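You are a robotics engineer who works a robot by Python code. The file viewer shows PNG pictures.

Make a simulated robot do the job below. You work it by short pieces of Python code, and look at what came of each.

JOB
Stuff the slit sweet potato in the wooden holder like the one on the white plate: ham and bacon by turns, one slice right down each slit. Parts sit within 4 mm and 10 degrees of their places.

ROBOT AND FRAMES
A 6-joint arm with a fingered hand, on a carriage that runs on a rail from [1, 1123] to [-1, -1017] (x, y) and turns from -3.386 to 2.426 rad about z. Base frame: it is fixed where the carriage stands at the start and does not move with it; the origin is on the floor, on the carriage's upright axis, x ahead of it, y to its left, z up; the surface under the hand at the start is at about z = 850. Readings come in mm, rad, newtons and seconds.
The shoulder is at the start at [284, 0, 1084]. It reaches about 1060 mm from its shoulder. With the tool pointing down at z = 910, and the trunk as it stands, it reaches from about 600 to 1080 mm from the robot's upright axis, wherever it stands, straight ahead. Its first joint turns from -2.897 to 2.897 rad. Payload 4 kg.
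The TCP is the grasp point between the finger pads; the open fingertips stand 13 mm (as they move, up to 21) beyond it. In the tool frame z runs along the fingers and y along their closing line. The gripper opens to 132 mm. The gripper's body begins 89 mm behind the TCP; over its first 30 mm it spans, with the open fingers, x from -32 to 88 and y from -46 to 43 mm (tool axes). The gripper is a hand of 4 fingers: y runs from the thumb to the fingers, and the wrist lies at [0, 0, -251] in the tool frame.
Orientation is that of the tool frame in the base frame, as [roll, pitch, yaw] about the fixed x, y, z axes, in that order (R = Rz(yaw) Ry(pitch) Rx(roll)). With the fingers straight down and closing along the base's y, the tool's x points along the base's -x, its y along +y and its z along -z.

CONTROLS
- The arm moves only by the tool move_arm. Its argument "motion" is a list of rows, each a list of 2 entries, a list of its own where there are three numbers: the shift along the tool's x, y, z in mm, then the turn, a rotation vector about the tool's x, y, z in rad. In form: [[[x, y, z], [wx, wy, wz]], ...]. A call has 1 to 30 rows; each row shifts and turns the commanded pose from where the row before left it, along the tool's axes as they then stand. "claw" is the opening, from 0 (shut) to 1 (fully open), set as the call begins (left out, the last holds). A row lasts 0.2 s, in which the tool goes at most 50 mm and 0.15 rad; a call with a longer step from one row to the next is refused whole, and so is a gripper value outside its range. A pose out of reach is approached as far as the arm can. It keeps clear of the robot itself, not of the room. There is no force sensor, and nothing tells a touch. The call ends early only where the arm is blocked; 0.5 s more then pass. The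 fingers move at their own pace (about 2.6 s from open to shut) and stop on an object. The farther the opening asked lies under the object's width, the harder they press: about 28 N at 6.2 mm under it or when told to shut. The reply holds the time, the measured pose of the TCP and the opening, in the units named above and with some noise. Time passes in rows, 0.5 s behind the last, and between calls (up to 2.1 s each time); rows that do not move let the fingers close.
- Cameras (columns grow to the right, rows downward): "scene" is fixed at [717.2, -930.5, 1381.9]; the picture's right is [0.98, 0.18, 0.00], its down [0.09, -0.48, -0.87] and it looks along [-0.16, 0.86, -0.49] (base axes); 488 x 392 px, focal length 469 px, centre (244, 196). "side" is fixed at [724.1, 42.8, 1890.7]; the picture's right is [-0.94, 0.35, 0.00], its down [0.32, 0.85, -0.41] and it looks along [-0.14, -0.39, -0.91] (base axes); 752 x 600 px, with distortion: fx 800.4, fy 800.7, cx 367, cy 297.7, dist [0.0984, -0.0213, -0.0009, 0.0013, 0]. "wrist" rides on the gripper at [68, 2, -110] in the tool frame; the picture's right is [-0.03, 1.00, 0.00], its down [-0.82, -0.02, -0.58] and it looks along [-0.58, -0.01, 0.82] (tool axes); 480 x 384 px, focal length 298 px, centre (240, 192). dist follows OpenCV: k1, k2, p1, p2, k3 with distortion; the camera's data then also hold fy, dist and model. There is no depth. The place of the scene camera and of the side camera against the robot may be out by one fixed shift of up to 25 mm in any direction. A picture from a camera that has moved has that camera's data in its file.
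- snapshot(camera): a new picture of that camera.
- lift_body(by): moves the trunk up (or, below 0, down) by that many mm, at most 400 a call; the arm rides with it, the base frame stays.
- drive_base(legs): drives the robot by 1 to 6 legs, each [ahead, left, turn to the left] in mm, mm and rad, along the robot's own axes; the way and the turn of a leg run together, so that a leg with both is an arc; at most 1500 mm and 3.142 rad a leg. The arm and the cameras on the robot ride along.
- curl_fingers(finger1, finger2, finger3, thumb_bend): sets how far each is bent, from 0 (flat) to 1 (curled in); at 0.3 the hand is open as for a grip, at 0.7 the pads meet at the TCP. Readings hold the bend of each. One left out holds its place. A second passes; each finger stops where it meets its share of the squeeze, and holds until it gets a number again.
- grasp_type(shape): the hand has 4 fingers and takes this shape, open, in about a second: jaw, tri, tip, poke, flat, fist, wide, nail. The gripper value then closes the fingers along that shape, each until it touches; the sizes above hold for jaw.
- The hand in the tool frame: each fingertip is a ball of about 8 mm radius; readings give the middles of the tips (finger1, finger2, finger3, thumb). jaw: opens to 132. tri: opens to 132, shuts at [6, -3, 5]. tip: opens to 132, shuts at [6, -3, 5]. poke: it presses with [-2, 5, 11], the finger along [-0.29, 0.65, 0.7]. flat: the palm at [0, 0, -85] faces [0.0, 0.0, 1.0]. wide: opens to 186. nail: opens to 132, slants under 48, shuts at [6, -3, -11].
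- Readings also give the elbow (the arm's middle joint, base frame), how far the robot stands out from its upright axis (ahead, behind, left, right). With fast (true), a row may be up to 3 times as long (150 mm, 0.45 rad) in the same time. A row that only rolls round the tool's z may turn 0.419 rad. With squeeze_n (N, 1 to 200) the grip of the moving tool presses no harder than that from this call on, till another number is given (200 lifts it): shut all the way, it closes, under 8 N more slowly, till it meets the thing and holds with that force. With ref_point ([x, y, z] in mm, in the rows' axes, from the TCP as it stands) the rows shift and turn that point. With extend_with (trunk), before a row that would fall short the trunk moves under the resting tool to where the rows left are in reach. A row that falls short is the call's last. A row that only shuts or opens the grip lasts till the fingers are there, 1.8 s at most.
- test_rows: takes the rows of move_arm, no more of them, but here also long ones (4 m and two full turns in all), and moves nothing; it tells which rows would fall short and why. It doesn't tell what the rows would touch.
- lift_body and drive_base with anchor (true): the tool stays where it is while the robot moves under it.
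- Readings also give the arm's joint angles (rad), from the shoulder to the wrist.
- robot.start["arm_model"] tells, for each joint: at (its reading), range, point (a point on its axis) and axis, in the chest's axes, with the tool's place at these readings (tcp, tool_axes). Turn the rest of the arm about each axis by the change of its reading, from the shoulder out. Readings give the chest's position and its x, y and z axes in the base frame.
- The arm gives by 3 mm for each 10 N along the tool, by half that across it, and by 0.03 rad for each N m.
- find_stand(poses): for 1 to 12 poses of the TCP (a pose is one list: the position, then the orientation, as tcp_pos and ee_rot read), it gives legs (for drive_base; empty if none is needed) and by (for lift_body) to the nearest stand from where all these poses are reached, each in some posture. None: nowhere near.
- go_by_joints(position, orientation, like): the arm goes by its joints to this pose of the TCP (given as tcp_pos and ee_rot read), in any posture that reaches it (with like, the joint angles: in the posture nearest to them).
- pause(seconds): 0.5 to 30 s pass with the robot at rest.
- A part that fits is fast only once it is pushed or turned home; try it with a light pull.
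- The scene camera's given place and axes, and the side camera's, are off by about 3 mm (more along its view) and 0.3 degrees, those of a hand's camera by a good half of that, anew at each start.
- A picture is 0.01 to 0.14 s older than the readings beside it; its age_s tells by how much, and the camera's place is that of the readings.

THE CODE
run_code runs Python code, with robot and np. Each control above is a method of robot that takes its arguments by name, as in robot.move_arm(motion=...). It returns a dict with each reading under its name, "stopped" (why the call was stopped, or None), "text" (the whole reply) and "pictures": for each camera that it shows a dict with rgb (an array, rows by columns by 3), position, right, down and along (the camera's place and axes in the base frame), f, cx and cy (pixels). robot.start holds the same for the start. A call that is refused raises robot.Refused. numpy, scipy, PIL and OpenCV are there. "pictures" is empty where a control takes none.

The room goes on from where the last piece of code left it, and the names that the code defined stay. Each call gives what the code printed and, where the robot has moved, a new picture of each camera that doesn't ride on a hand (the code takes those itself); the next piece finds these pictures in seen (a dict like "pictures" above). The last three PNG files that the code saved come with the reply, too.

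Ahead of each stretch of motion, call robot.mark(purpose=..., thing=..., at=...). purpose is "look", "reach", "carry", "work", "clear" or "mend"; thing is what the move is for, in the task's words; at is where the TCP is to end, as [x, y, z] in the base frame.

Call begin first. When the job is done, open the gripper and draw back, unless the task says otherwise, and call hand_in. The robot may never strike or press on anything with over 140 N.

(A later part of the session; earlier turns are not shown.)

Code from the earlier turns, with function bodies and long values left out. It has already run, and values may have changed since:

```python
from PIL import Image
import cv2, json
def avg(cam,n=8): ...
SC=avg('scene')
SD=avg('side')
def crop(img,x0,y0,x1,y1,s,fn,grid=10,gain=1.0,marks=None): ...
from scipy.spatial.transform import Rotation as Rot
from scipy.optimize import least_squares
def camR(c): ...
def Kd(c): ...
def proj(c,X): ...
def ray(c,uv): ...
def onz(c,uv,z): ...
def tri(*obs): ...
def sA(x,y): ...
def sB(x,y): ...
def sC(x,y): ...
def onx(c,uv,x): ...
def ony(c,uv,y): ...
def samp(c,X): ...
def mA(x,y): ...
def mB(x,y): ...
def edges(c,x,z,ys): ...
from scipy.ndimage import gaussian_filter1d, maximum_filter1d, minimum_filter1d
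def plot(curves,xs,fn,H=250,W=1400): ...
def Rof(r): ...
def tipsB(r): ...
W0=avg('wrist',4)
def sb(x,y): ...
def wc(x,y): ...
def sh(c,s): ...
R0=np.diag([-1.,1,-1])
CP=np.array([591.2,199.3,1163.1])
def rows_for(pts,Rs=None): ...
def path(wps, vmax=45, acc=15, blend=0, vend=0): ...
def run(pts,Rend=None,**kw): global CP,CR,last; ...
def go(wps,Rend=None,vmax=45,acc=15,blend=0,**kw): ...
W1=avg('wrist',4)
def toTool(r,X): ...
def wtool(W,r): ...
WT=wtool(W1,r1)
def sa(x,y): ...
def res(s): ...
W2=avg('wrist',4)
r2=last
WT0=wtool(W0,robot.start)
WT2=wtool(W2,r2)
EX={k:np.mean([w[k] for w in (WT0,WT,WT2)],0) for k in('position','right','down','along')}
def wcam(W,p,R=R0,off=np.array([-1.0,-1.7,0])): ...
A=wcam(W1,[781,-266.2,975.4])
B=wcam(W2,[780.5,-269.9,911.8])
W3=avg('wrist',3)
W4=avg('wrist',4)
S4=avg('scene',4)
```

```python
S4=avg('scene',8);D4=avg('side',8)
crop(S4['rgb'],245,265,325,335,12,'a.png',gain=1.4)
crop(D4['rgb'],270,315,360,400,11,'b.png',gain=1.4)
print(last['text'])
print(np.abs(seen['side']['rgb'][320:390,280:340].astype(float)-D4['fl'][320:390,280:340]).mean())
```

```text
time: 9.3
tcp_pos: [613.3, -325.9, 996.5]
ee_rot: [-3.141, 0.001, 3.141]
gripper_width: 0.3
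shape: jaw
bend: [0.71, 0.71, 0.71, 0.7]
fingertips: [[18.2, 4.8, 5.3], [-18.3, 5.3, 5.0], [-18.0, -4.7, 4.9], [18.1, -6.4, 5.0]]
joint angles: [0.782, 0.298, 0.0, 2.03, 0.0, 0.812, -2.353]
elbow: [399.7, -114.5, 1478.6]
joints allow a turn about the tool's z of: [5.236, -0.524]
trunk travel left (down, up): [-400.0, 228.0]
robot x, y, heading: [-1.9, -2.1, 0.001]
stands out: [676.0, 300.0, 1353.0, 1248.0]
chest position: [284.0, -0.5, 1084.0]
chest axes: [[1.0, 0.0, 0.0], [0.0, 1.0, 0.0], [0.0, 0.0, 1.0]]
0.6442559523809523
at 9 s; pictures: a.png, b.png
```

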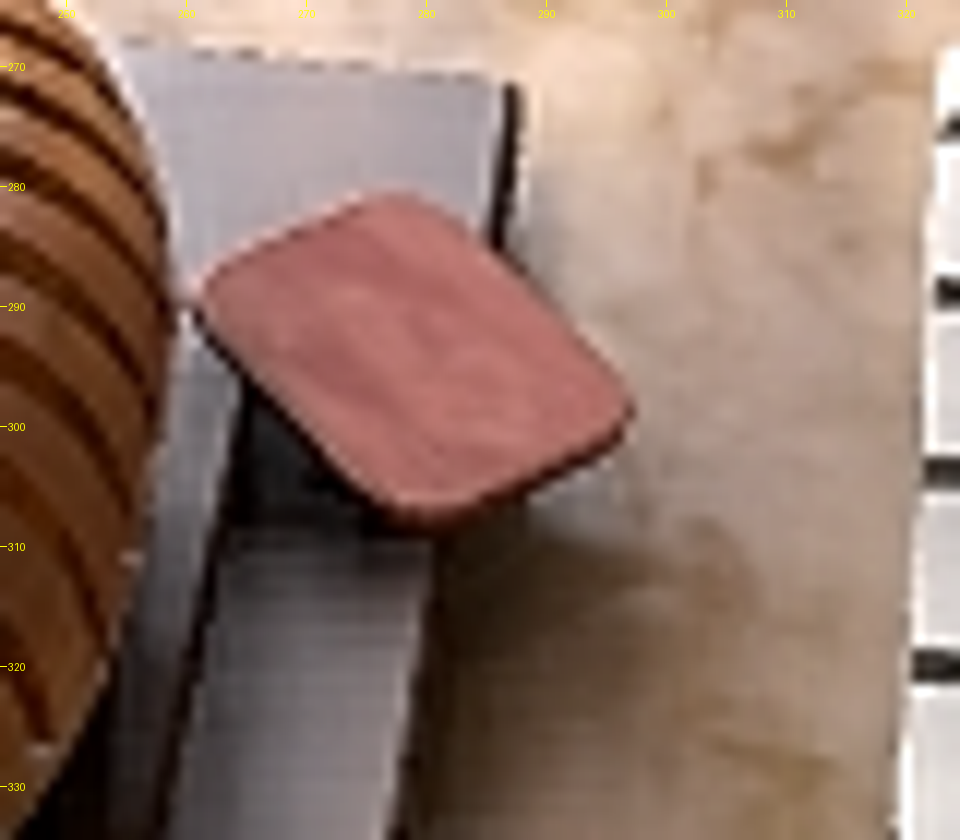

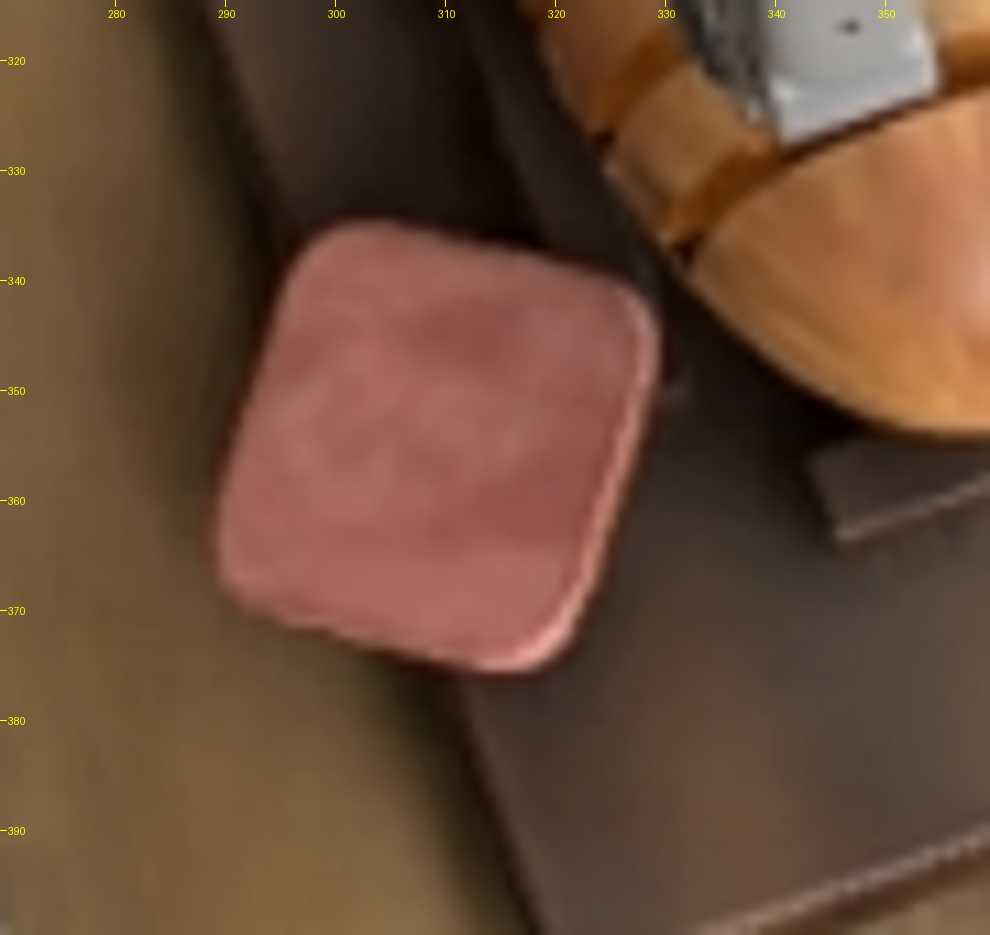

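```python
def dA(x,y): return (245+x/12-.5,265+y/12-.5)
def dB(x,y): return (270+x/11-.5,315+y/11-.5)
def mask(c,box,s=6):
    x0,y0,x1,y1=box
    a=cv2.resize(c['fl'][y0:y1,x0:x1].astype(np.float32),None,fx=s,fy=s,interpolation=cv2.INTER_CUBIC)
    m=((a[...,0]-a[...,1])/(a[...,0]+20)>.24)&((a[...,1]-a[...,2])/(a[...,0]+20)<.13)&(a[...,0]>60)
    m=cv2.morphologyEx(m.astype(np.uint8),cv2.MORPH_OPEN,np.ones((7,7)))
    cs=max(cv2.findContours(m,cv2.RETR_EXTERNAL,cv2.CHAIN_APPROX_NONE)[0],key=cv2.contourArea).reshape(-1,2)
    return (cs+.5)/s-.5+[x0,y0]
cS=mask(S4,(255,275,302,312));cD=mask(D4,(283,328,334,380))
def outline(W,H,rc,n=8):
    o=[]
    for k,(sx,sy) in enumerate([(1,1),(-1,1),(-1,-1),(1,-1)]):
        for a in np.linspace(0,np.pi/2,n)+k*np.pi/2: o.append([sx*(W/2-rc)+rc*np.cos(a),sy*(H/2-rc)+rc*np.sin(a)])
    return np.array(o)
def slice_pts(p,t=4):
    o=outline(*p[6:9]);R=Rot.from_rotvec(p[3:6]).as_matrix()
    return np.vstack([np.c_[o,0*o[:,0]+z] for z in(-t/2,t/2)])@R.T+p[:3]
dirs=np.array([[np.cos(a),np.sin(a)] for a in np.linspace(0,2*np.pi,72,endpoint=False)])
def sup(uv): return (uv@dirs.T).max(0)
def res(p): return np.r_[sup(proj(S4,slice_pts(p)))-sup(cS),sup(proj(D4,slice_pts(p)))-sup(cD)]
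f=least_squares(res,[675,-345,868,0,0.2,0.6,50,50,10]);hp=f.x
print(np.round(hp,2).tolist(),np.abs(f.fun).mean());Rh=Rot.from_rotvec(hp[3:6]).as_matrix();print(np.round(Rh,3).tolist())
crop(S4['rgb'],245,265,325,335,12,'a.png',gain=1.4,marks=proj(S4,slice_pts(hp)))
crop(D4['rgb'],270,315,360,400,11,'b.png',gain=1.4,marks=proj(D4,slice_pts(hp)))
print(slice_pts(hp)[32:][[3,11,19,27]])
print('rails')
for a,c in [((378,739),(634,595)),((412,728),(590,590)),((686,632),(270,543)),((652,643),(316,547)),((483,797),(None,None))][:4]:
    print(onz(SD,sA(*a),870))
print(tri((SD,sA(378,739)),(SC,sC(702,268))),tri((SD,sA(540,268)),(SC,sC(270,543))),tri((SD,sA(237,372)),(SC,sC(640,592))))
```

```text
[666.51, -337.97, 868.22, 0.07, 0.33, 0.91, 50.77, 48.78, 10.59] 0.29614968211359843
[[0.567, -0.761, 0.314], [0.784, 0.616, 0.078], [-0.253, 0.202, 0.946]]
[[ 664.7 -307.2  868.4]
 [ 638.2 -341.   880. ]
 [ 669.6 -368.5  871.8]
 [ 696.1 -334.6  860.2]]
rails
[ 645.  -333.7  870. ]
[ 635.3 -333.5  870. ]
[ 555.4 -333.8  870. ]
[ 565.3 -334.   870. ]
(array([ 644.7, -333.4,  870.9]), [array([ 0.2, -0.1]), array([0.2, 0. ])]) (array([ 554.9, -452.7,  870.8]), [array([-0.2,  0.1]), array([-0.2, -0. ])]) (array([ 646.2, -451.6,  870.6]), [array([-0.,  0.]), array([-0., -0.])])
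at 9 s; pictures: a.png, b.png
```

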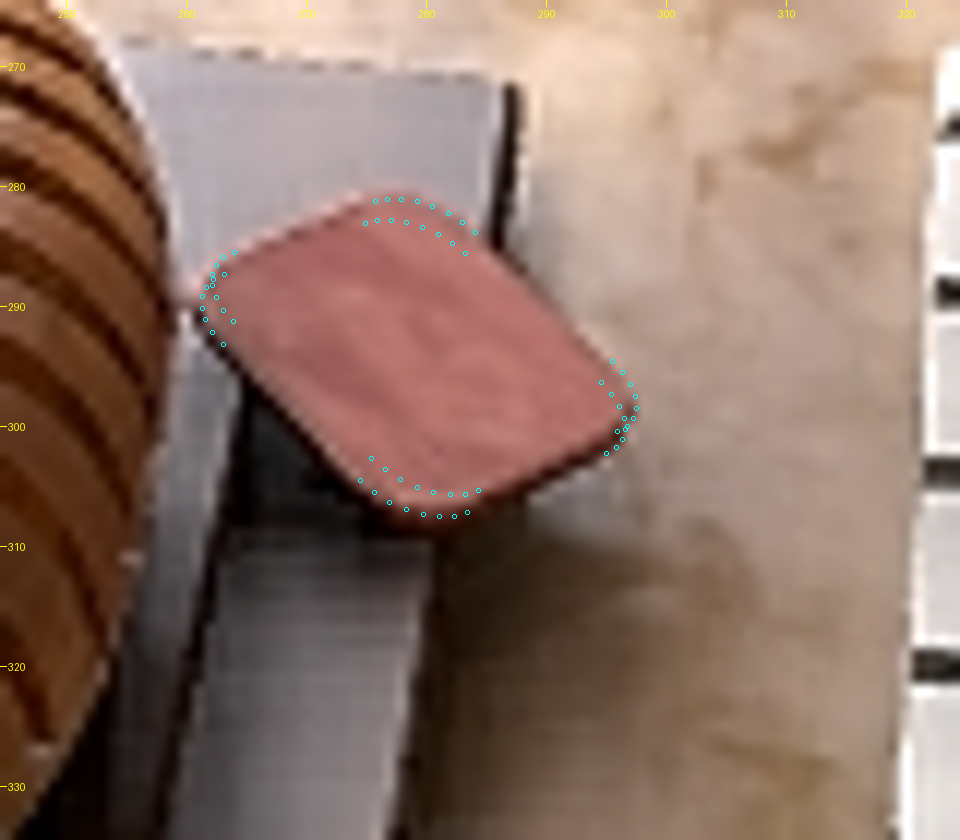

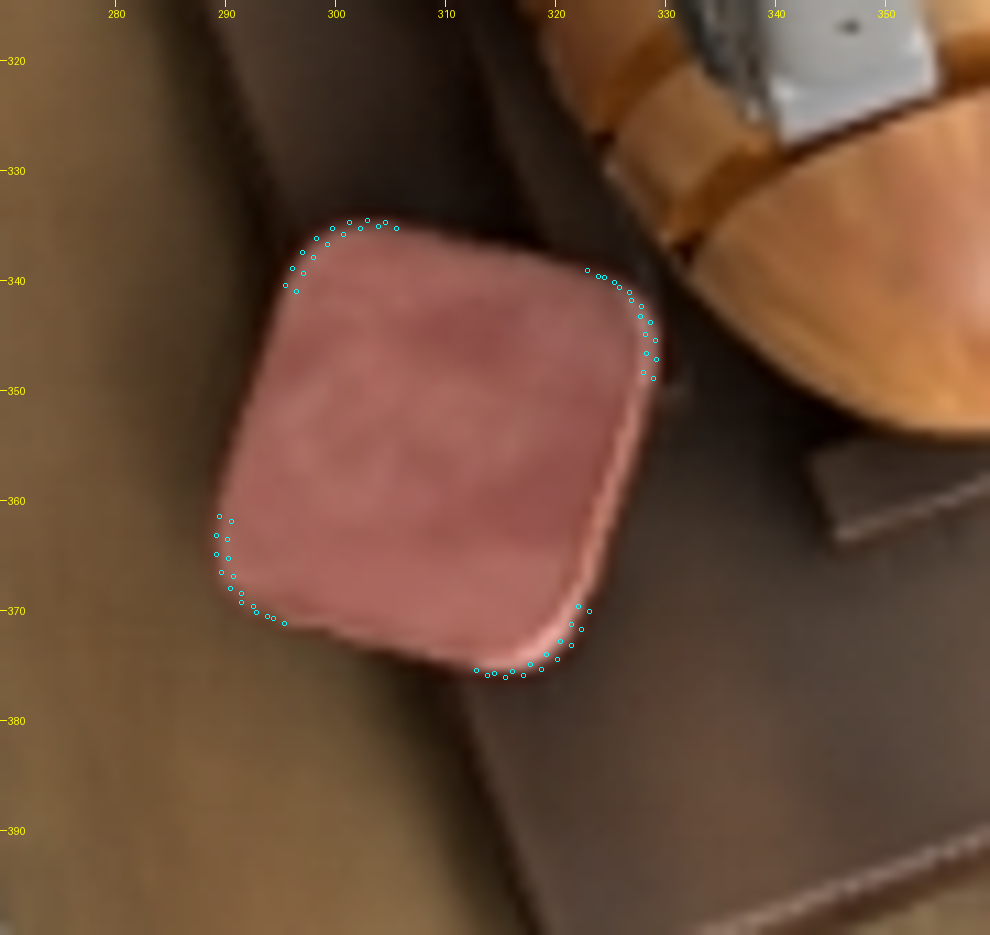

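```python
# joint fit: rack model + wrist views + fixed views + fingertips
def w5(x,y): return (120+x/5-.5,30+y/5-.5)
def b6(x,y): return (x/6-.5,50+y/6-.5)
def a7(x,y): return (200+x/7-.5,50+y/7-.5)
def b8(x,y): return (200+x/8-.5,30+y/8-.5)
crop(W1['rgb'],0,30,200,165,7,'a.png',gain=1.3)
crop(SC['rgb'],315,255,375,345,11,'b.png',gain=1.5)
crop(W4['rgb'],30,5,310,175,5,'c.png',gain=1.6,grid=20)
for W in (W1,W2,W3,W4): print(W['position'],W['age_s'])
```

```text
[ 711.9 -263.9 1084.6] 0.045
[ 712.8 -267.4 1021.6] 0.031
[ 712.1 -266.6 1019.6] 0.026
[ 544.4 -325.3 1106. ] 0.03
at 9 s; pictures: a.png, b.png, c.png
```

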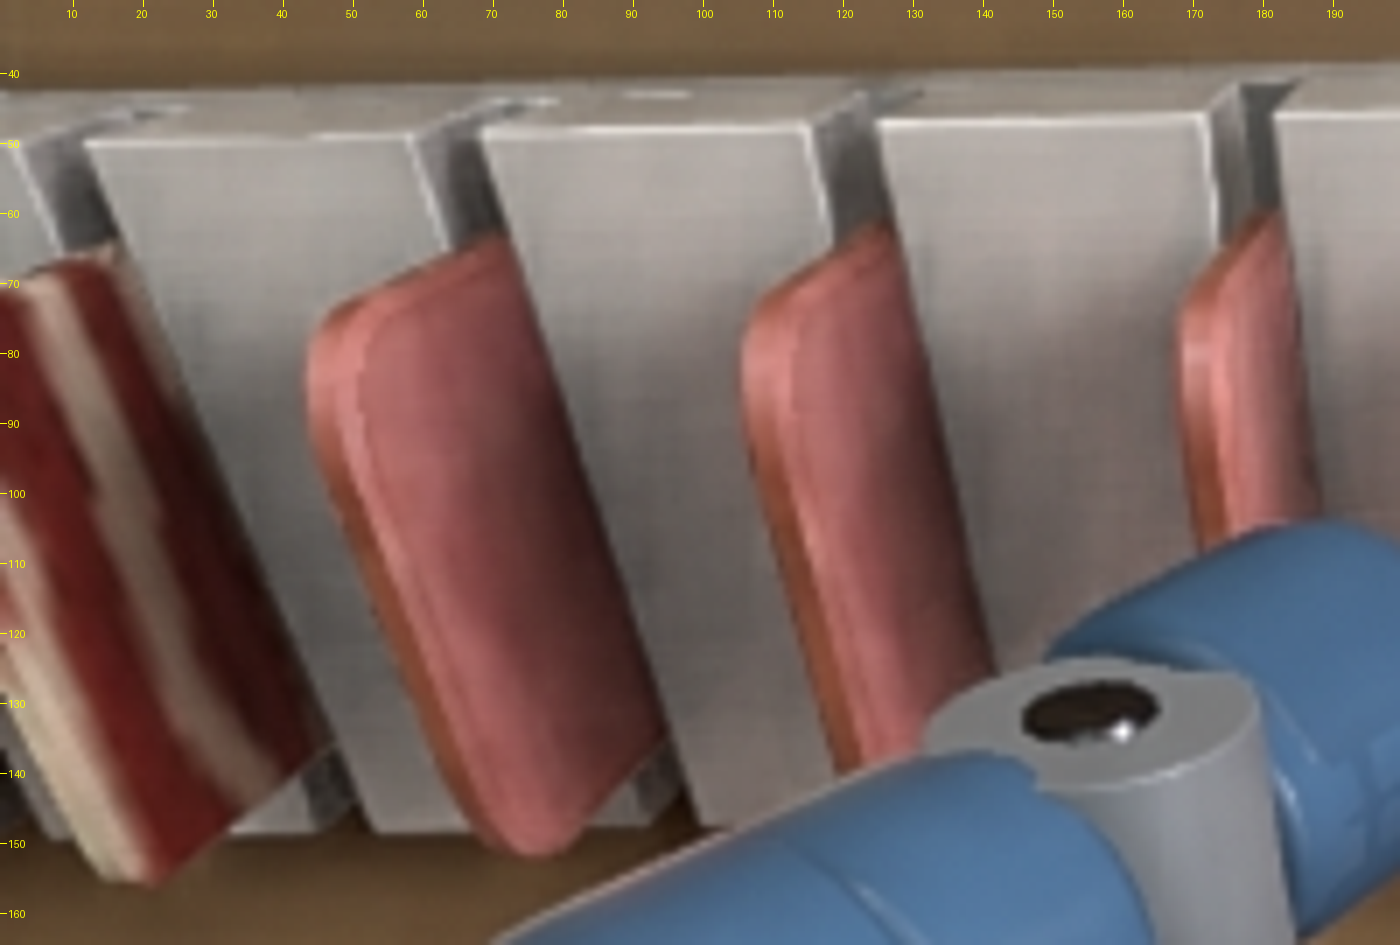

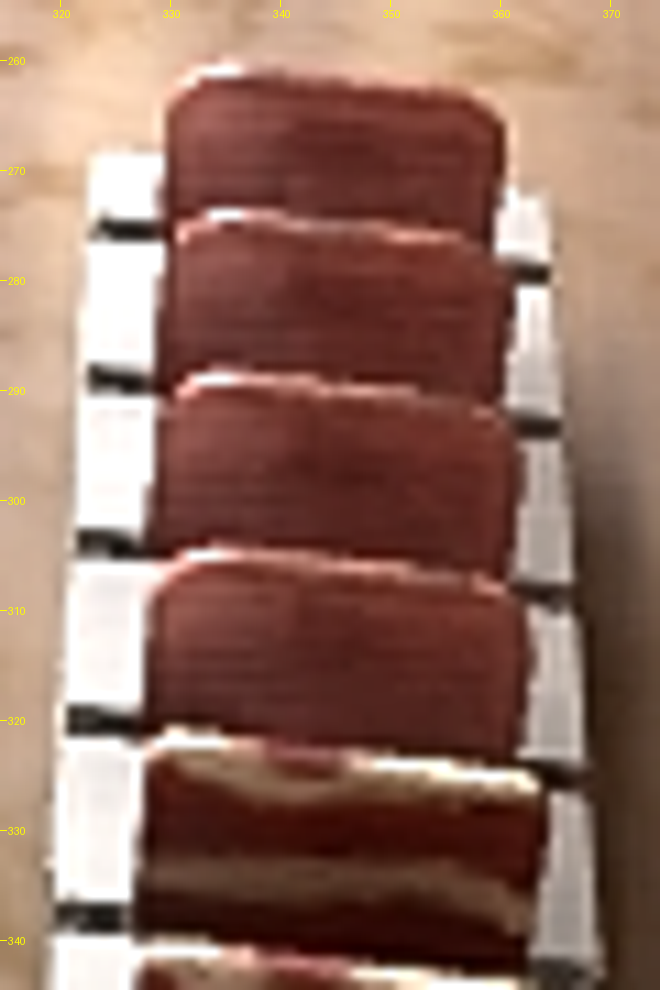

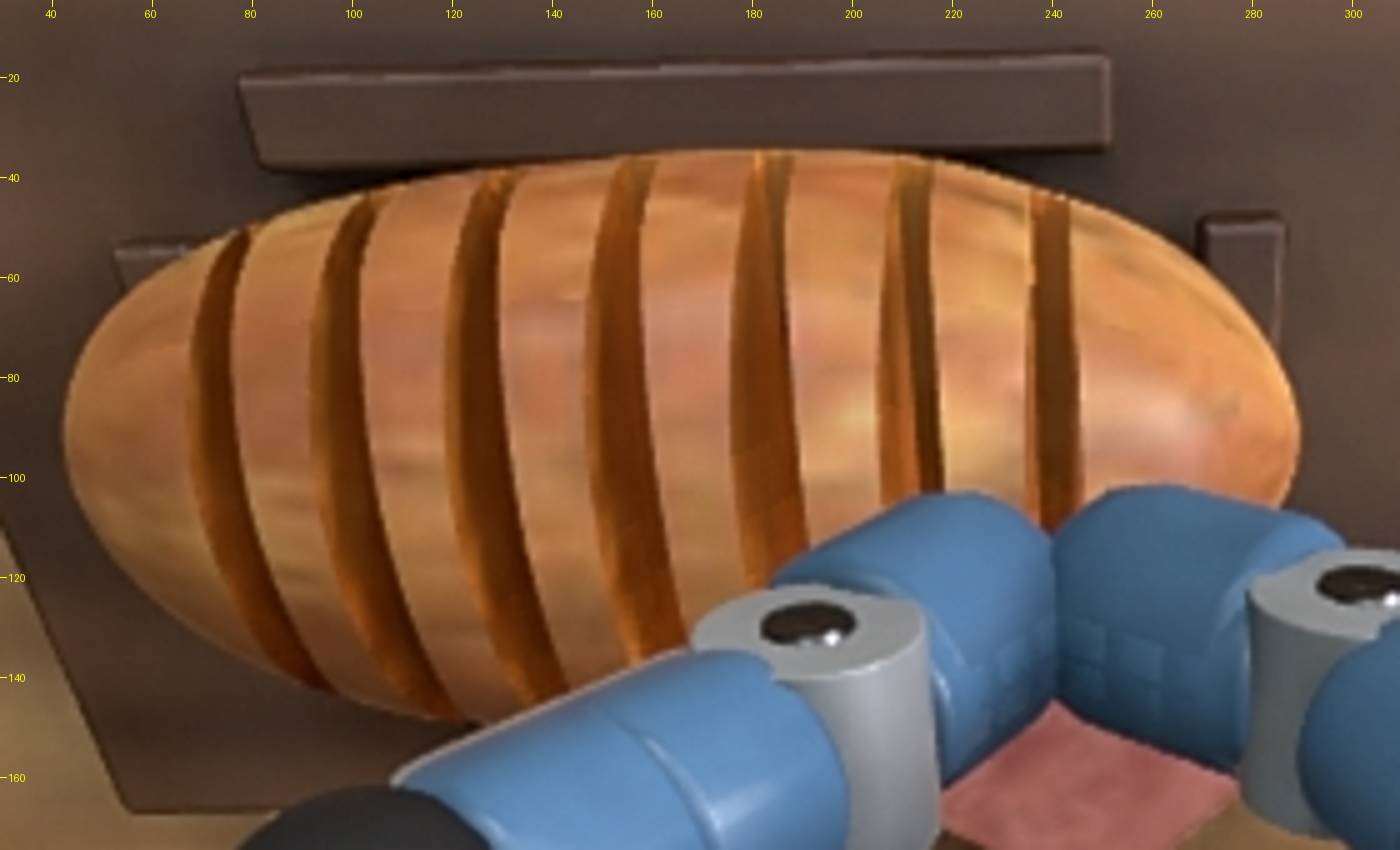

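```python
def a17(x,y): return (x/7-.5,30+y/7-.5)
def s11(x,y): return (315+x/11-.5,255+y/11-.5)
def c5(x,y): return (30+x/5-.5,5+y/5-.5)
def hull_d(uv,pts):
    h=cv2.convexHull((uv*100).astype(np.float32))
    return np.array([cv2.pointPolygonTest(h,(float(p[0]*100),float(p[1]*100)),True)/100 for p in pts])
names=dict(ox=-1,oy=-1.7,oz=0,rx=0,ry=0,rz=0,x0=745,rw=70,y0=-270,p=36.2,sw=6.2,zr=877,yaw=0,ye=20,sx=780,W=50,top=910,t=4,rc=10,btop=911,
  bx0=536,bx1=685,by0=-502,by1=-255,bz=864,rlx=566,rly0=-438,rly1=-319,rlz=872,byaw=0)
for c in 'SD':
    for k,v in zip('xyzabc',[11,14,2,0,0,0]): names[c+k]=v
for i in (1,2,4):
    for k in 'xyz': names[f'v{i}{k}']=0
keys=list(names)
TP={1:np.array([780.9,-266.2,975.4]),2:np.array([780.5,-269.9,911.8]),4:np.array([612.6,-326.3,996.5])}
def rotc(c,rv):
    c=dict(c);Q=Rot.from_rotvec(np.radians(rv)).as_matrix()
    for k in('right','down','along'): c[k]=Q@c[k]
    return c
def cams(q):
    o=np.array([q['ox'],q['oy'],q['oz']]);C={}
    for i in TP: C[i]=rotc(wcam(W1,TP[i]+[q[f'v{i}{k}'] for k in 'xyz'],off=o),[q['rx'],q['ry'],q['rz']])
    for n,c in(('S',SC),('D',SD)): C[n]=rotc(sh(c,[q[n+k] for k in 'xyz']),[q[n+k] for k in 'abc'])
    return C
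def yawp(X,a,c):
    X=np.atleast_2d(np.array(X,float));Q=Rot.from_rotvec([0,0,np.radians(a)]).as_matrix();return (X-c)@Q.T+c
def res(v):
    q=dict(zip(keys,v));C=cams(q);o=[]
    rk=lambda X: yawp(X,q['yaw'],np.array([780,-270,0]));bd=lambda X: yawp(X,q['byaw'],np.array([611,-378,0]))
    def sl(i,s,side): return rk([q['x0']+side*q['rw'],q['y0']-(i-1)*q['p']+s*q['sw']/2,q['zr']])
    def en(side): return rk([q['x0']+side*q['rw'],q['y0']+q['ye'],q['zr']])
    def ob(c,X,uv,sg=.4): o.extend((proj(C[c],X)[0]-uv)/sg)
    for i,s,side,uv in [(5,1,0,a17(85,145)),(5,-1,0,a17(15,147)),(4,-1,0,a17(412,136)),(4,1,0,a17(480,131)),(3,-1,0,a17(808,124)),(3,1,0,a17(877,121)),(2,-1,0,a17(1205,116)),(2,1,0,a17(1273,115)),(1,-1,0,b8(235,124)),(1,1,0,b8(312,120)),(5,1,1,a17(372,833)),(4,1,1,a17(700,828)),(1,1,1,b8(330,922))]: ob(1,sl(i,s,side),uv)
    ob(1,en(0),b8(527,114));ob(1,en(1),b8(508,917))
    for i,s,side,uv in [(4,1,0,b6(61,147)),(3,-1,0,b6(447,138)),(3,1,0,b6(533,136)),(2,-1,0,b6(917,127)),(2,1,0,b6(1003,123)),(1,-1,0,a7(228,138)),(1,1,0,a7(324,134)),(1,1,1,a7(333,1008))]: ob(2,sl(i,s,side),uv)
    ob(2,en(0),a7(584,129))
    for i,side,b,c in [(7,1,(87,192),(1333,846)),(7,0,(328,119),(1008,800)),(1,1,(304,901),(1291,210)),(1,0,(559,815),(1038,181))]:
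        ob('D',sl(i,0,side),sB(*b),.5);ob('S',sl(i,0,side),sC(*c),.6)
    for side,b,c in [(1,(335,970),(1290,170)),(0,(583,880),(1040,143))]: ob('D',en(side),sB(*b),.6);ob('S',en(side),sC(*c),.6)
    def ham(i,bac=False):
        ol=outline(q['W'],50,.3 if bac else q['rc']);tp=q['btop'] if bac else q['top']
        return rk(np.vstack([np.c_[ol[:,0]+q['sx'],0*ol[:,0]+q['y0']-(i-1)*q['p']+s*q['t']/2,ol[:,1]+tp-25] for s in(-1,1)]))
    for c,i,f,ps in [(1,4,a17,[(305,370),(330,312),(400,275),(320,470),(400,670),(470,820),(535,857),(590,815)]),(1,3,a17,[(741,365),(760,295),(760,500),(820,720)]),(1,2,a17,[(1177,340),(1190,500)]),
        (2,3,b6,[(332,470),(345,390),(400,332),(365,600),(400,690)]),(2,4,b6,[(130,978),(60,955),(10,890)]),(2,2,b6,[(868,440)]),(2,1,a7,[(290,1112),(243,560),(317,520),(255,950),(326,950)]),(1,1,b8,[(295,952)]),
        ('S',1,s11,[(300,68),(400,78),(165,130),(506,160)]),('S',2,s11,[(300,211)]),('S',3,s11,[(300,374)]),('S',4,s11,[(300,549)])]:
        o.extend(hull_d(proj(C[c],ham(i)),[f(*p) for p in ps])/.4)
    o.extend(hull_d(proj(C[1],ham(5,True)),[a17(150,884),a17(100,878),a17(20,740),a17(230,820)])/.5)
    o.extend(hull_d(proj(C['S'],ham(5,True)),[s11(300,733),s11(450,753)])/.5)
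    for (xx,yy),a,c in [(('bx1','by0'),(76,226),(722,855)),(('bx0','by0'),(553,70),(73,760)),(('bx0','by1'),(871,815),(340,111)),(('bx1','by1'),(353,1000),(829,160))]:
        X=bd([q[xx],q[yy],q['bz']]);ob('D',X,sA(*a),.5);ob('S',X,sC(*c),.5)
    ob(4,bd([q['bx1'],q['by0'],q['bz']]),c5(128,814),1)
    X=bd([q['rlx'],q['rly0'],q['rlz']]);ob(4,X,c5(236,78),.5);ob('D',X,sA(540,268),.5);ob('S',X,sC(270,543),.5)
    X=bd([q['rlx'],q['rly1'],q['rlz']]);ob(4,X,c5(1110,56),.5);ob('D',X,sA(686,632),.5)
    # fingertips
    T=TP[1]+[q['v1x'],q['v1y'],q['v1z']]
    ob('S',T+R0@[18,-19.2,5],sa(299,421),.7);ob('S',T+R0@[-18,-19.2,5],sa(516,447),.7)
    T=TP[2]+[q['v2x'],q['v2y'],q['v2z']]
    for x,uv in [(18,(240.5,129.5)),(-18,(242.3,200.5))]: o.extend((proj(C[2],T+R0@[x,0,4.8])[0]-uv)/[.4,1.5])
    o+= [q['ox']/2,q['oy']/2,q['oz']/2,q['rx']/.2,q['ry']/.2,q['rz']/.2]+[q[f'v{i}{k}']/.5 for i in TP for k in 'xyz']+[q[c+k]/.3 for c in 'SD' for k in 'abc']+[(q['S'+k]-q['D'+k])/5 for k in 'xyz']
    return np.array(o)
f=least_squares(res,[names[k] for k in keys],diff_step=None,loss='soft_l1',f_scale=1.5,x_scale='jac',jac=lambda v:np.stack([(res(v+e*.02)-res(v-e*.02))/.04 for e in np.eye(len(v))],1),max_nfev=25)
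Q=dict(zip(keys,f.x));sd=np.sqrt(np.diag(np.linalg.inv(f.jac.T@f.jac)))
print({k:(round(float(Q[k]),2),round(float(s),2)) for k,s in zip(keys,sd)},np.sqrt(np.mean(f.fun**2)))
CC=cams(Q)
```

```text
{'ox': (-0.67, 0.72), 'oy': (-1.62, 0.3), 'oz': (-0.5, 0.99), 'rx': (-0.05, 0.11), 'ry': (0.13, 0.16), 'rz': (0.1, 0.14), 'x0': (745.01, 0.69), 'rw': (69.27, 0.31), 'y0': (-270.05, 0.38), 'p': (36.01, 0.14), 'sw': (6.29, 0.11), 'zr': (879.19, 0.98), 'yaw': (-0.13, 0.14), 'ye': (19.91, 0.18), 'sx': (779.71, 0.7), 'W': (50.21, 0.38), 'top': (911.48, 0.96), 't': (3.96, 0.2), 'rc': (9.91, 0.52), 'btop': (911.98, 1.02), 'bx0': (535.22, 1.1), 'bx1': (683.49, 0.83), 'by0': (-501.23, 0.94), 'by1': (-253.93, 0.75), 'bz': (865.89, 1.28), 'rlx': (563.81, 0.88), 'rly0': (-436.87, 0.79), 'rly1': (-318.12, 0.59), 'rlz': (874.16, 1.36), 'byaw': (-0.08, 0.17), 'Sx': (8.11, 2.8), 'Sy': (11.66, 2.36), 'Sz': (3.99, 2.99), 'Sa': (0.13, 0.18), 'Sb': (0.2, 0.23), 'Sc': (-0.38, 0.17), 'Dx': (8.83, 3.78), 'Dy': (12.54, 3.29), 'Dz': (5.95, 4.33), 'Da': (0.16, 0.2), 'Db': (-0.08, 0.2), 'Dc': (-0.18, 0.15), 'v1x': (-0.24, 0.37), 'v1y': (-0.08, 0.35), 'v1z': (0.06, 0.39), 'v2x': (-0.06, 0.37), 'v2y': (0.2, 0.36), 'v2z': (-0.21, 0.39), 'v4x': (0.32, 0.51), 'v4y': (-0.12, 0.46), 'v4z': (0.14, 0.49)} 0.8111607456045792
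at 9 s; pictures: none, as the robot has not moved
```

```python
OFF=np.array([Q['ox'],Q['oy'],Q['oz']]);RW=[Q['rx'],Q['ry'],Q['rz']]
def wc_at(W,p): 
    return rotc(wcam(W,p,off=OFF),RW)
def look(n=3,fn='a.png',box=(120,30,360,260),s=5,gain=1.4,marks=None):
    W=avg('wrist',n); c=wc_at(W,(CP+np.array(last['tcp_pos']))/2)
    if fn: crop(W['rgb'],*box,s,fn,grid=20,gain=gain,marks=None if marks is None else proj(c,marks))
    return c
def slot(i): return np.array([779.7-0.08*(i-1),-270.05-36.0*(i-1)])
robot.mark(purpose='reach',thing='ham slice',at=[779.6,-305.5,908])
x,y=slot(2)
go([[x,y+.5,985],[x,y+.5,927]],vmax=40,acc=10,blend=50,claw=9/132)
W5=look(box=(140,40,340,240),s=6)
```

```text
t 11.6 stopped None cmd [ 779.6 -305.6  927. ] tcp [779.2, -304.8, 926.3] [-3.141, 0.001, 3.141] w 9.0 tips [[17.7, 12.4, 4.7], [-17.7, 11.7, 4.8], [-18.5, -13.1, 4.8], [18.5, -11.6, 3.9]]
at 12 s; pictures: scene, side, a.png
```

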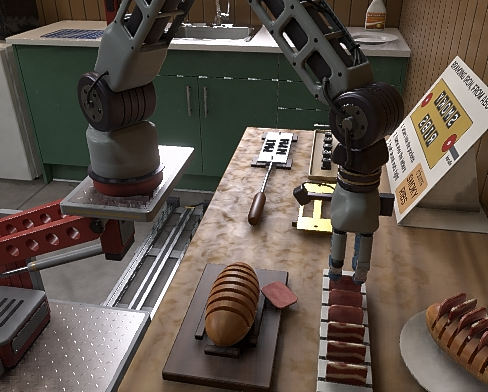

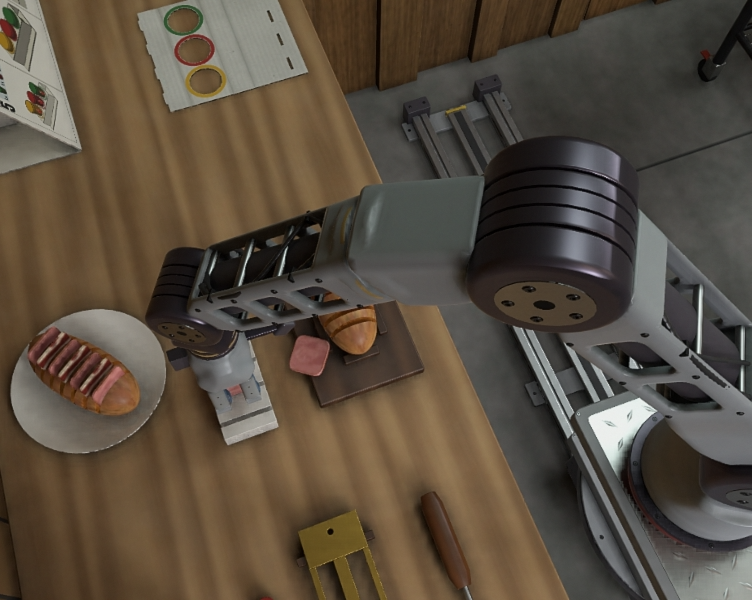

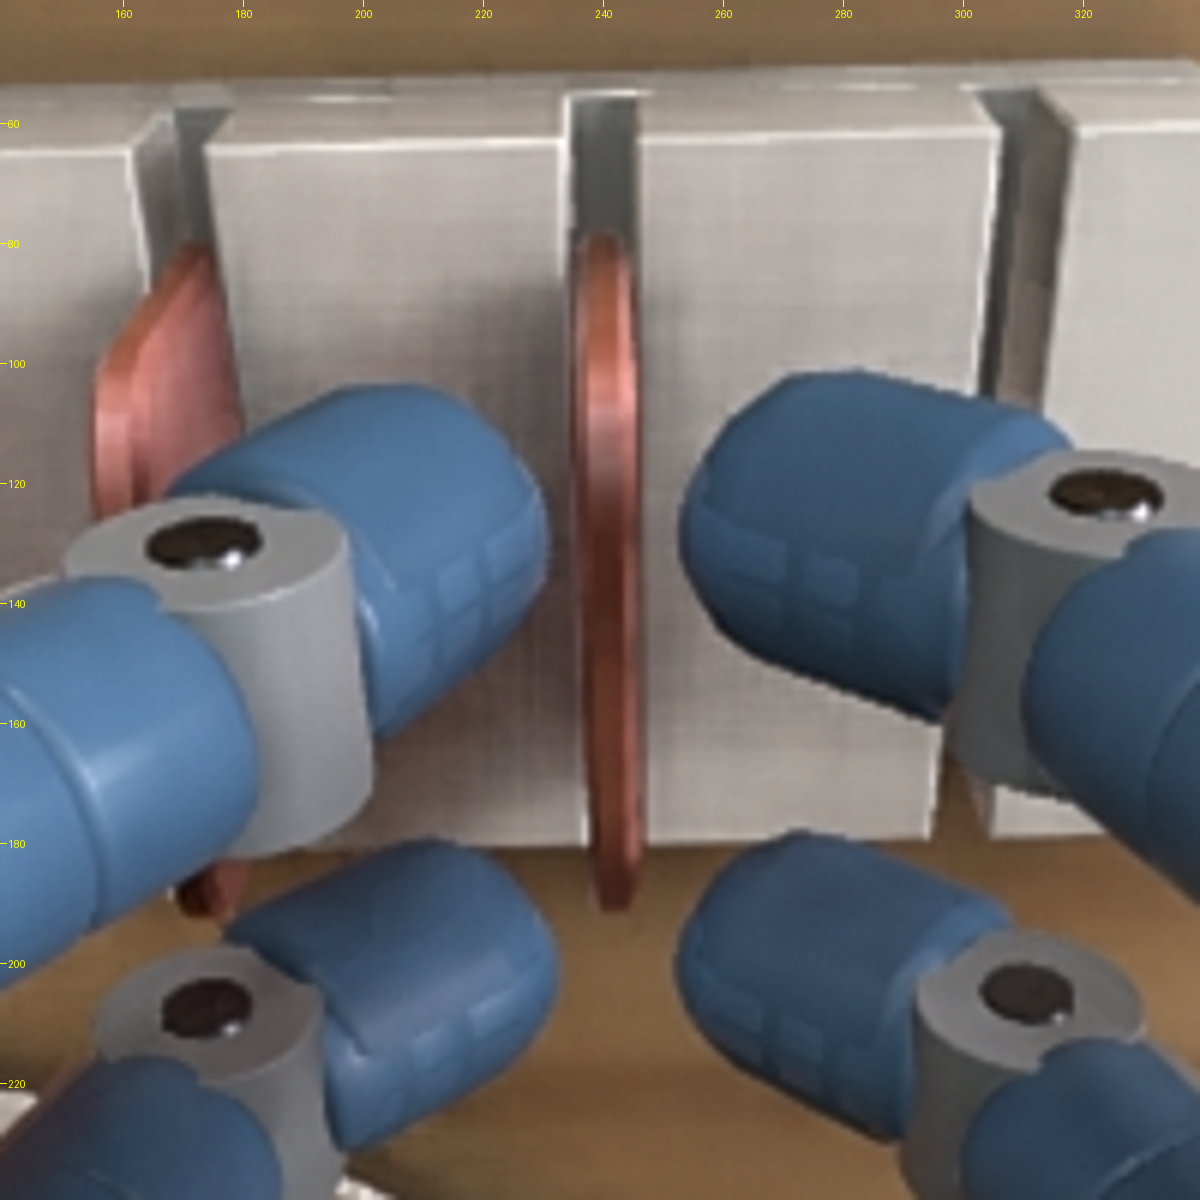

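```python
go([[x,y+.4,908.3]],vmax=8,acc=4)
Wa=look(fn=None)
run([np.array([x,y,907.3])]*3,claw=1.8/132,squeeze_n=6)
Wb=look(fn=None)
robot.mark(purpose='carry',thing='ham slice',at=[610,-430,945])
go([[x,y,916.5]],vmax=5,acc=4)
Wc=look(fn=None)
def strip(Ws,fn,box=(150,40,330,240),s=3,gain=1.4):
    x0,y0,x1,y1=box;ims=[]
    for W in Ws:
        crop(W['rgb'],*box,s,'tmp.jpg',grid=20,gain=gain);ims.append(np.array(Image.open('tmp.jpg')))
    Image.fromarray(np.hstack(ims)).save(fn)
strip([Wa,Wb,Wc],'a.png')
```

```text
t 12.8 stopped None cmd [ 779.6 -305.7  908.3] tcp [779.8, -305.3, 907.7] [-3.141, 0.001, 3.141] w 9.0 tips [[17.7, 12.4, 4.7], [-17.7, 11.7, 4.8], [-18.5, -13.1, 4.8], [18.5, -11.6, 3.9]]
t 13.9 stopped None cmd [ 779.6 -306.1  907.3] tcp [780.3, -304.4, 907.0] [-3.141, 0.001, 3.141] w 0.8 tips [[17.9, 8.4, 5.0], [-18.1, 7.5, 6.5], [-18.6, -8.2, 4.2], [18.1, -8.1, 4.8]]
t 15.1 stopped None cmd [ 779.6 -306.1  916.5] tcp [779.6, -305.8, 917.2] [-3.141, 0.001, 3.141] w 0.8 tips [[17.7, 9.4, 4.4], [-18.1, 7.5, 6.5], [-18.6, -8.2, 4.2], [18.1, -8.1, 4.8]]
at 15 s; pictures: scene, side, a.png
```

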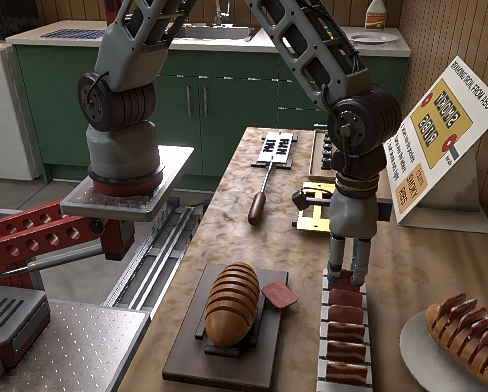

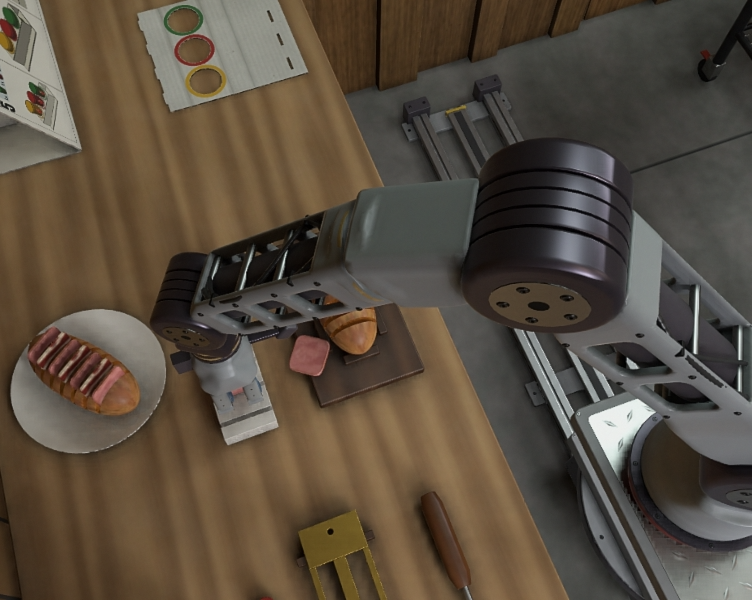

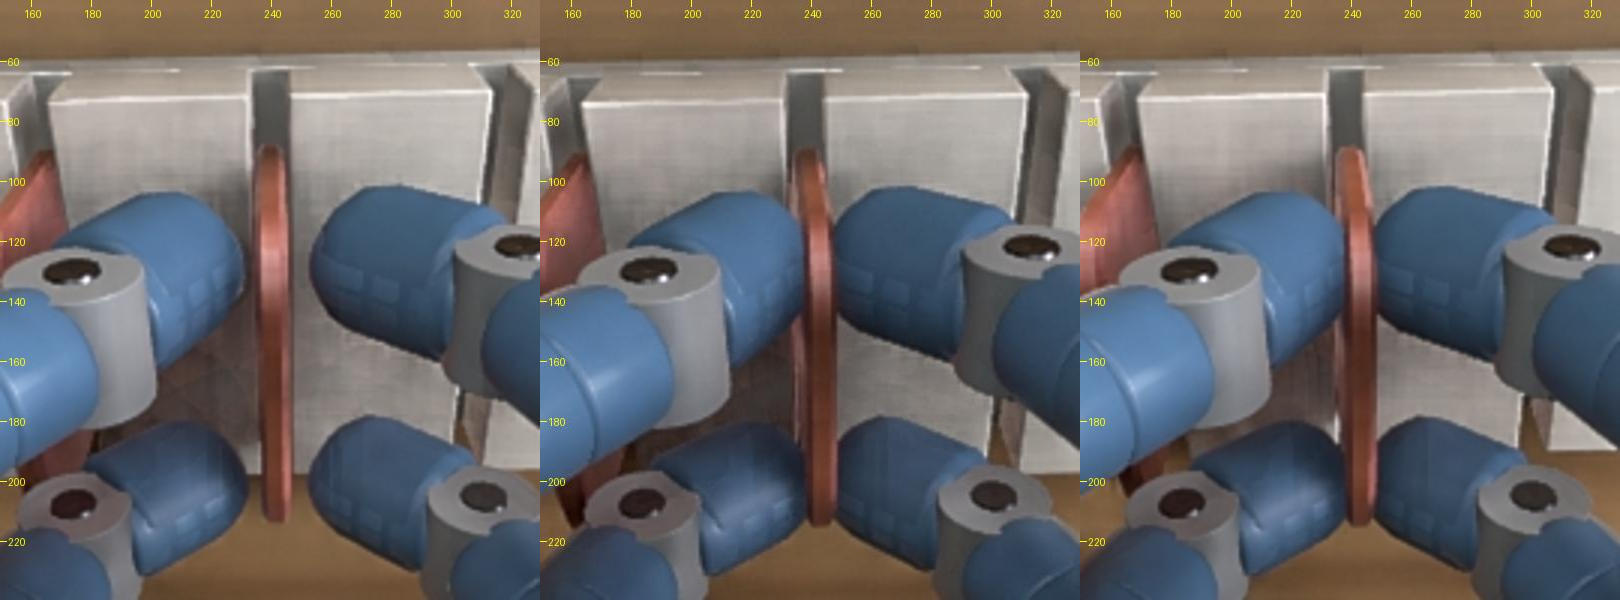

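```python
last=robot.pause(seconds=2);print(last['tcp_pos'],last['gripper_width'],last['fingertips'])
Wd=look(fn=None)
def ends(W):
    a=W['fl'];red=(a[...,0]-a[...,1])/(a[...,0]+20)
    p=red[:,238:245].mean(1); q=a[:,239:245,1].mean(1)
    return np.round(p[82:96]*100),np.round(p[208:222]*100)
for W in (Wb,Wc,Wd): print(*ends(W))
strip([Wb,Wc,Wd],'a.png',box=(205,60,275,230),s=7)
```

```text
[779.7, -305.9, 917.1] 0.8 [[17.7, 9.4, 4.4], [-18.1, 7.5, 6.5], [-18.6, -8.2, 4.2], [18.1, -8.1, 4.8]]
[ 1.  2.  2.  2.  2.  3.  6. 11. 15. 19. 22. 24. 26. 28.] [26. 26. 25. 26. 26. 26. 25. 22. 19. 19. 19. 19. 19. 19.]
[ 1.  1.  1.  1.  1.  5. 12. 19. 24. 28. 30. 31. 31. 32.] [27. 26. 27. 27. 27. 26. 25. 22. 19. 19. 20. 19. 19. 19.]
[ 2.  1.  1.  2.  2.  5. 12. 19. 24. 27. 29. 30. 31. 32.] [27. 27. 26. 26. 27. 26. 25. 22. 19. 19. 19. 19. 19. 19.]
at 17 s; pictures: scene, side, a.png
```

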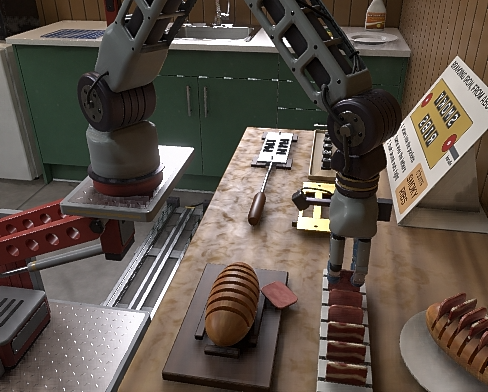

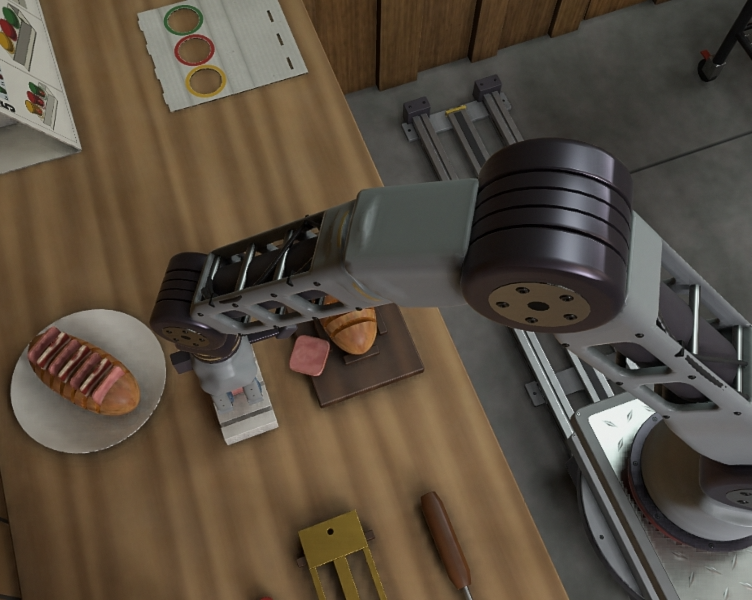

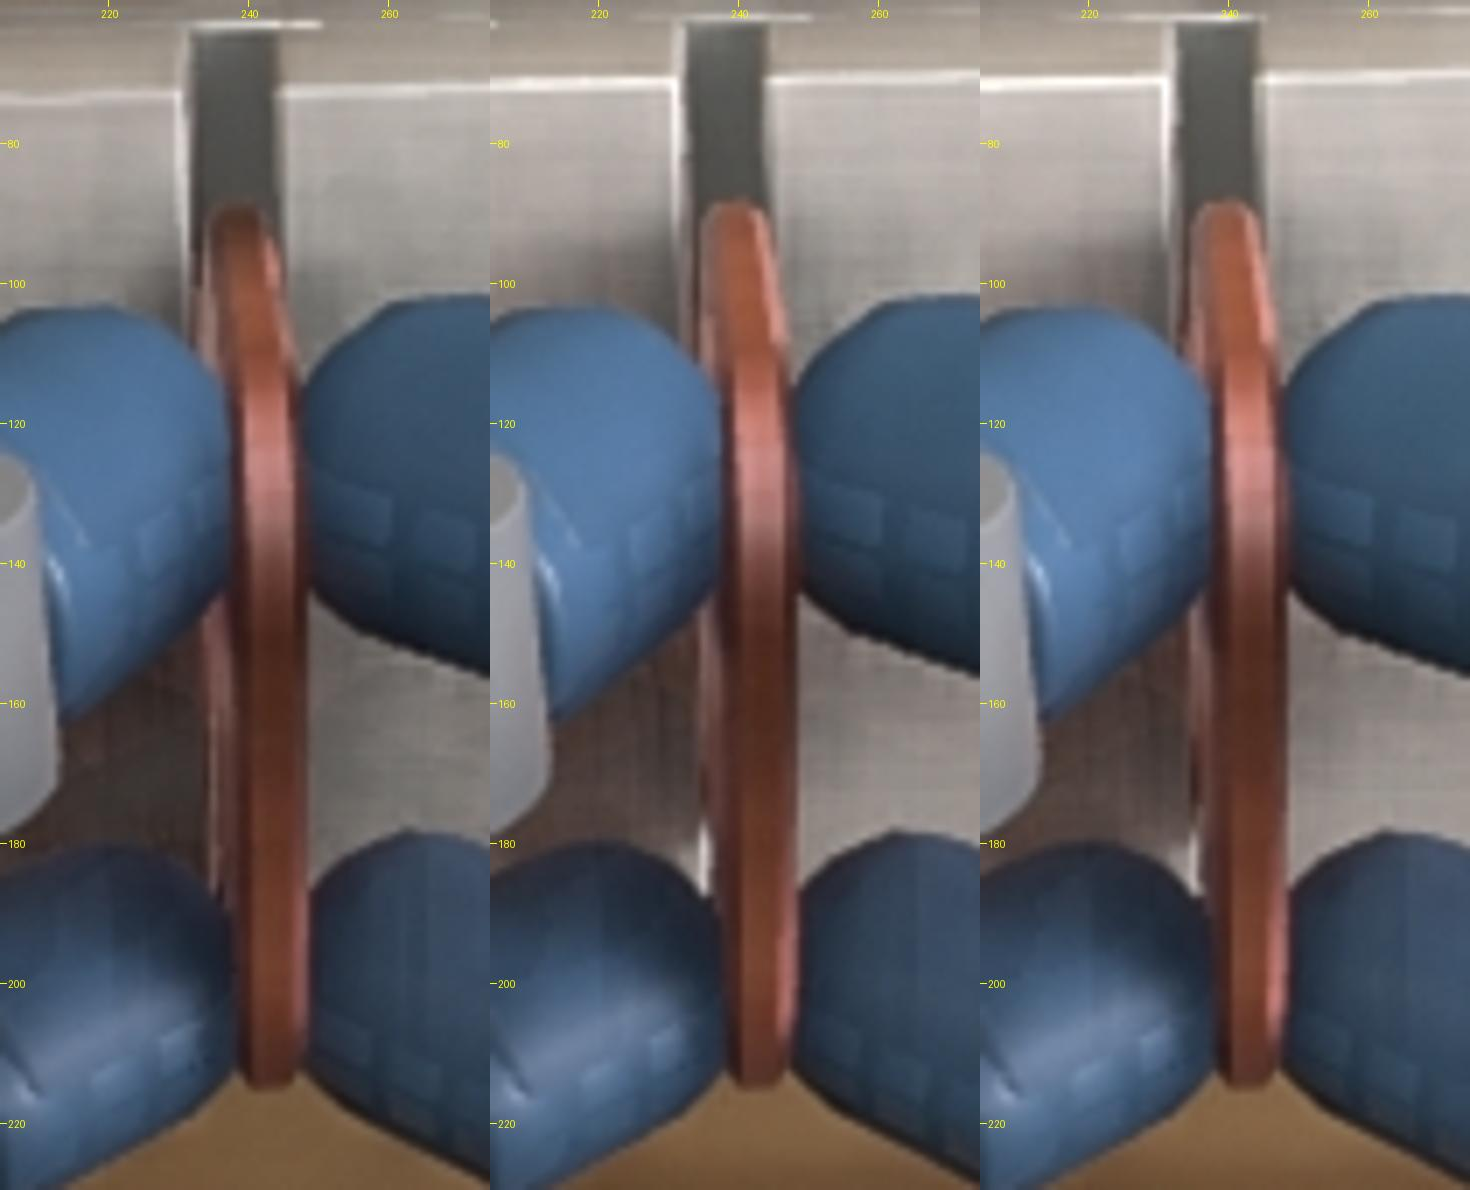

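```python
def pmask(c,box,thr,s=4):
    x0,y0,x1,y1=box
    a=cv2.resize(c['fl'][y0:y1,x0:x1].astype(np.float32),None,fx=s,fy=s,interpolation=cv2.INTER_CUBIC)
    return a
sil={4:[c5(*p) for p in [(64,425),(90,335),(160,270),(280,215),(420,182),(590,160),(850,151),(980,172),(1130,220),(1240,310),(1298,420),(1290,490),(85,515),(170,610),(260,670),(390,712)]],
 'D':[sA(*p) for p in [(385,194),(330,212),(295,270),(280,350),(295,440),(330,530),(365,600),(440,692),(500,735),(550,747),(605,710),(633,630),(630,545),(600,450),(565,370),(510,278),(450,215)]],
 'S':[sC(*p) for p in [(535,101),(480,118),(410,185),(360,290),(335,385),(331,470),(355,555),(400,598),(450,609),(520,580),(575,520),(622,440),(648,350),(658,255),(640,185),(595,125)]]}
def pot(p,ys=None,n=48):
    cx,cy,cz,a,b,c,yaw,tp,e=p[:9]
    if ys is None: ys=np.sin(np.linspace(-np.pi/2,np.pi/2,41))*b
    th=np.linspace(0,2*np.pi,n,endpoint=False);X=[]
    for y in ys:
        k=max(1-abs(y/b)**e,0)**.5*(1+tp*y/b)
        X.append(np.c_[a*k*np.cos(th),0*th+y,c*k*np.sin(th)])
    return np.vstack(X)@Rot.from_rotvec([0,0,np.radians(yaw)]).as_matrix().T+[cx,cy,cz]
def rimpts(p,y): return pot(p,[y],96)[:49]
def line_d(uv,pts):
    o=[]
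    for q in pts:
        a=uv[:-1];d=uv[1:]-a;t=np.clip(((q-a)*d).sum(1)/(d*d).sum(1),0,1);e=q-(a+t[:,None]*d);i=np.argmin((e*e).sum(1))
        o.append((d[i,0]*e[i,1]-d[i,1]*e[i,0])/np.linalg.norm(d[i]))
    return np.array(o)
# rim points in wrist view 4 (slit 1 = +y end); (-y edge, +y edge)
rim4={1:([(1030,300),(1026,420)],[(1074,300),(1080,420)]),2:([(886,250),(877,380),(880,470)],[(929,250),(935,380),(943,470)]),
3:([(740,240),(729,380),(738,520)],[(785,240),(792,380),(805,520)]),4:([(597,240),(584,380),(600,550)],[(644,240),(644,380),(668,550)]),
5:([(458,240),(443,380),(465,570)],[(500,240),(500,380),(532,570)]),6:([(325,260),(309,400),(335,570)],[(361,260),(360,400),(393,570)]),7:([(205,290),(186,410),(215,570)],[(233,290),(233,410),(268,570)])}
# rim crossings on the crown line in the fixed views
def cross(c,z,x=609.5):
    ys=np.arange(-445,-312,.1);g=gaussian_filter1d(samp(c,np.stack([0*ys+x,ys,0*ys+z],1))[:,2],2)
    mx=maximum_filter1d(g,110);mn=minimum_filter1d(g,110);d=g-(mx+mn)/2
    i=np.where((d[:-1]*d[1:]<0)&((mx-mn)[:-1]>8))[0];return ys[i],proj(c,np.stack([0*ys[i]+x,ys[i],0*ys[i]+z],1))
yD,uD=cross(CC['D'],928);yS,uS=cross(CC['S'],926);print(yD,yS)
```

```text
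[-437.3 -431.8 -425.5 -416.8 -409.3 -400.8 -393.  -383.6 -375.7 -366.7 -358.6 -347.9 -340.6 -328.8 -322.2 -315.8] [-438.9 -433.  -423.8 -411.8 -402.3 -392.4 -383.9 -374.2 -367.2 -357.5 -350.4 -342.8 -337.1 -330.3 -326.  -321.2 -318.6 -312.2]
at 17 s; pictures: none, as the robot has not moved
```

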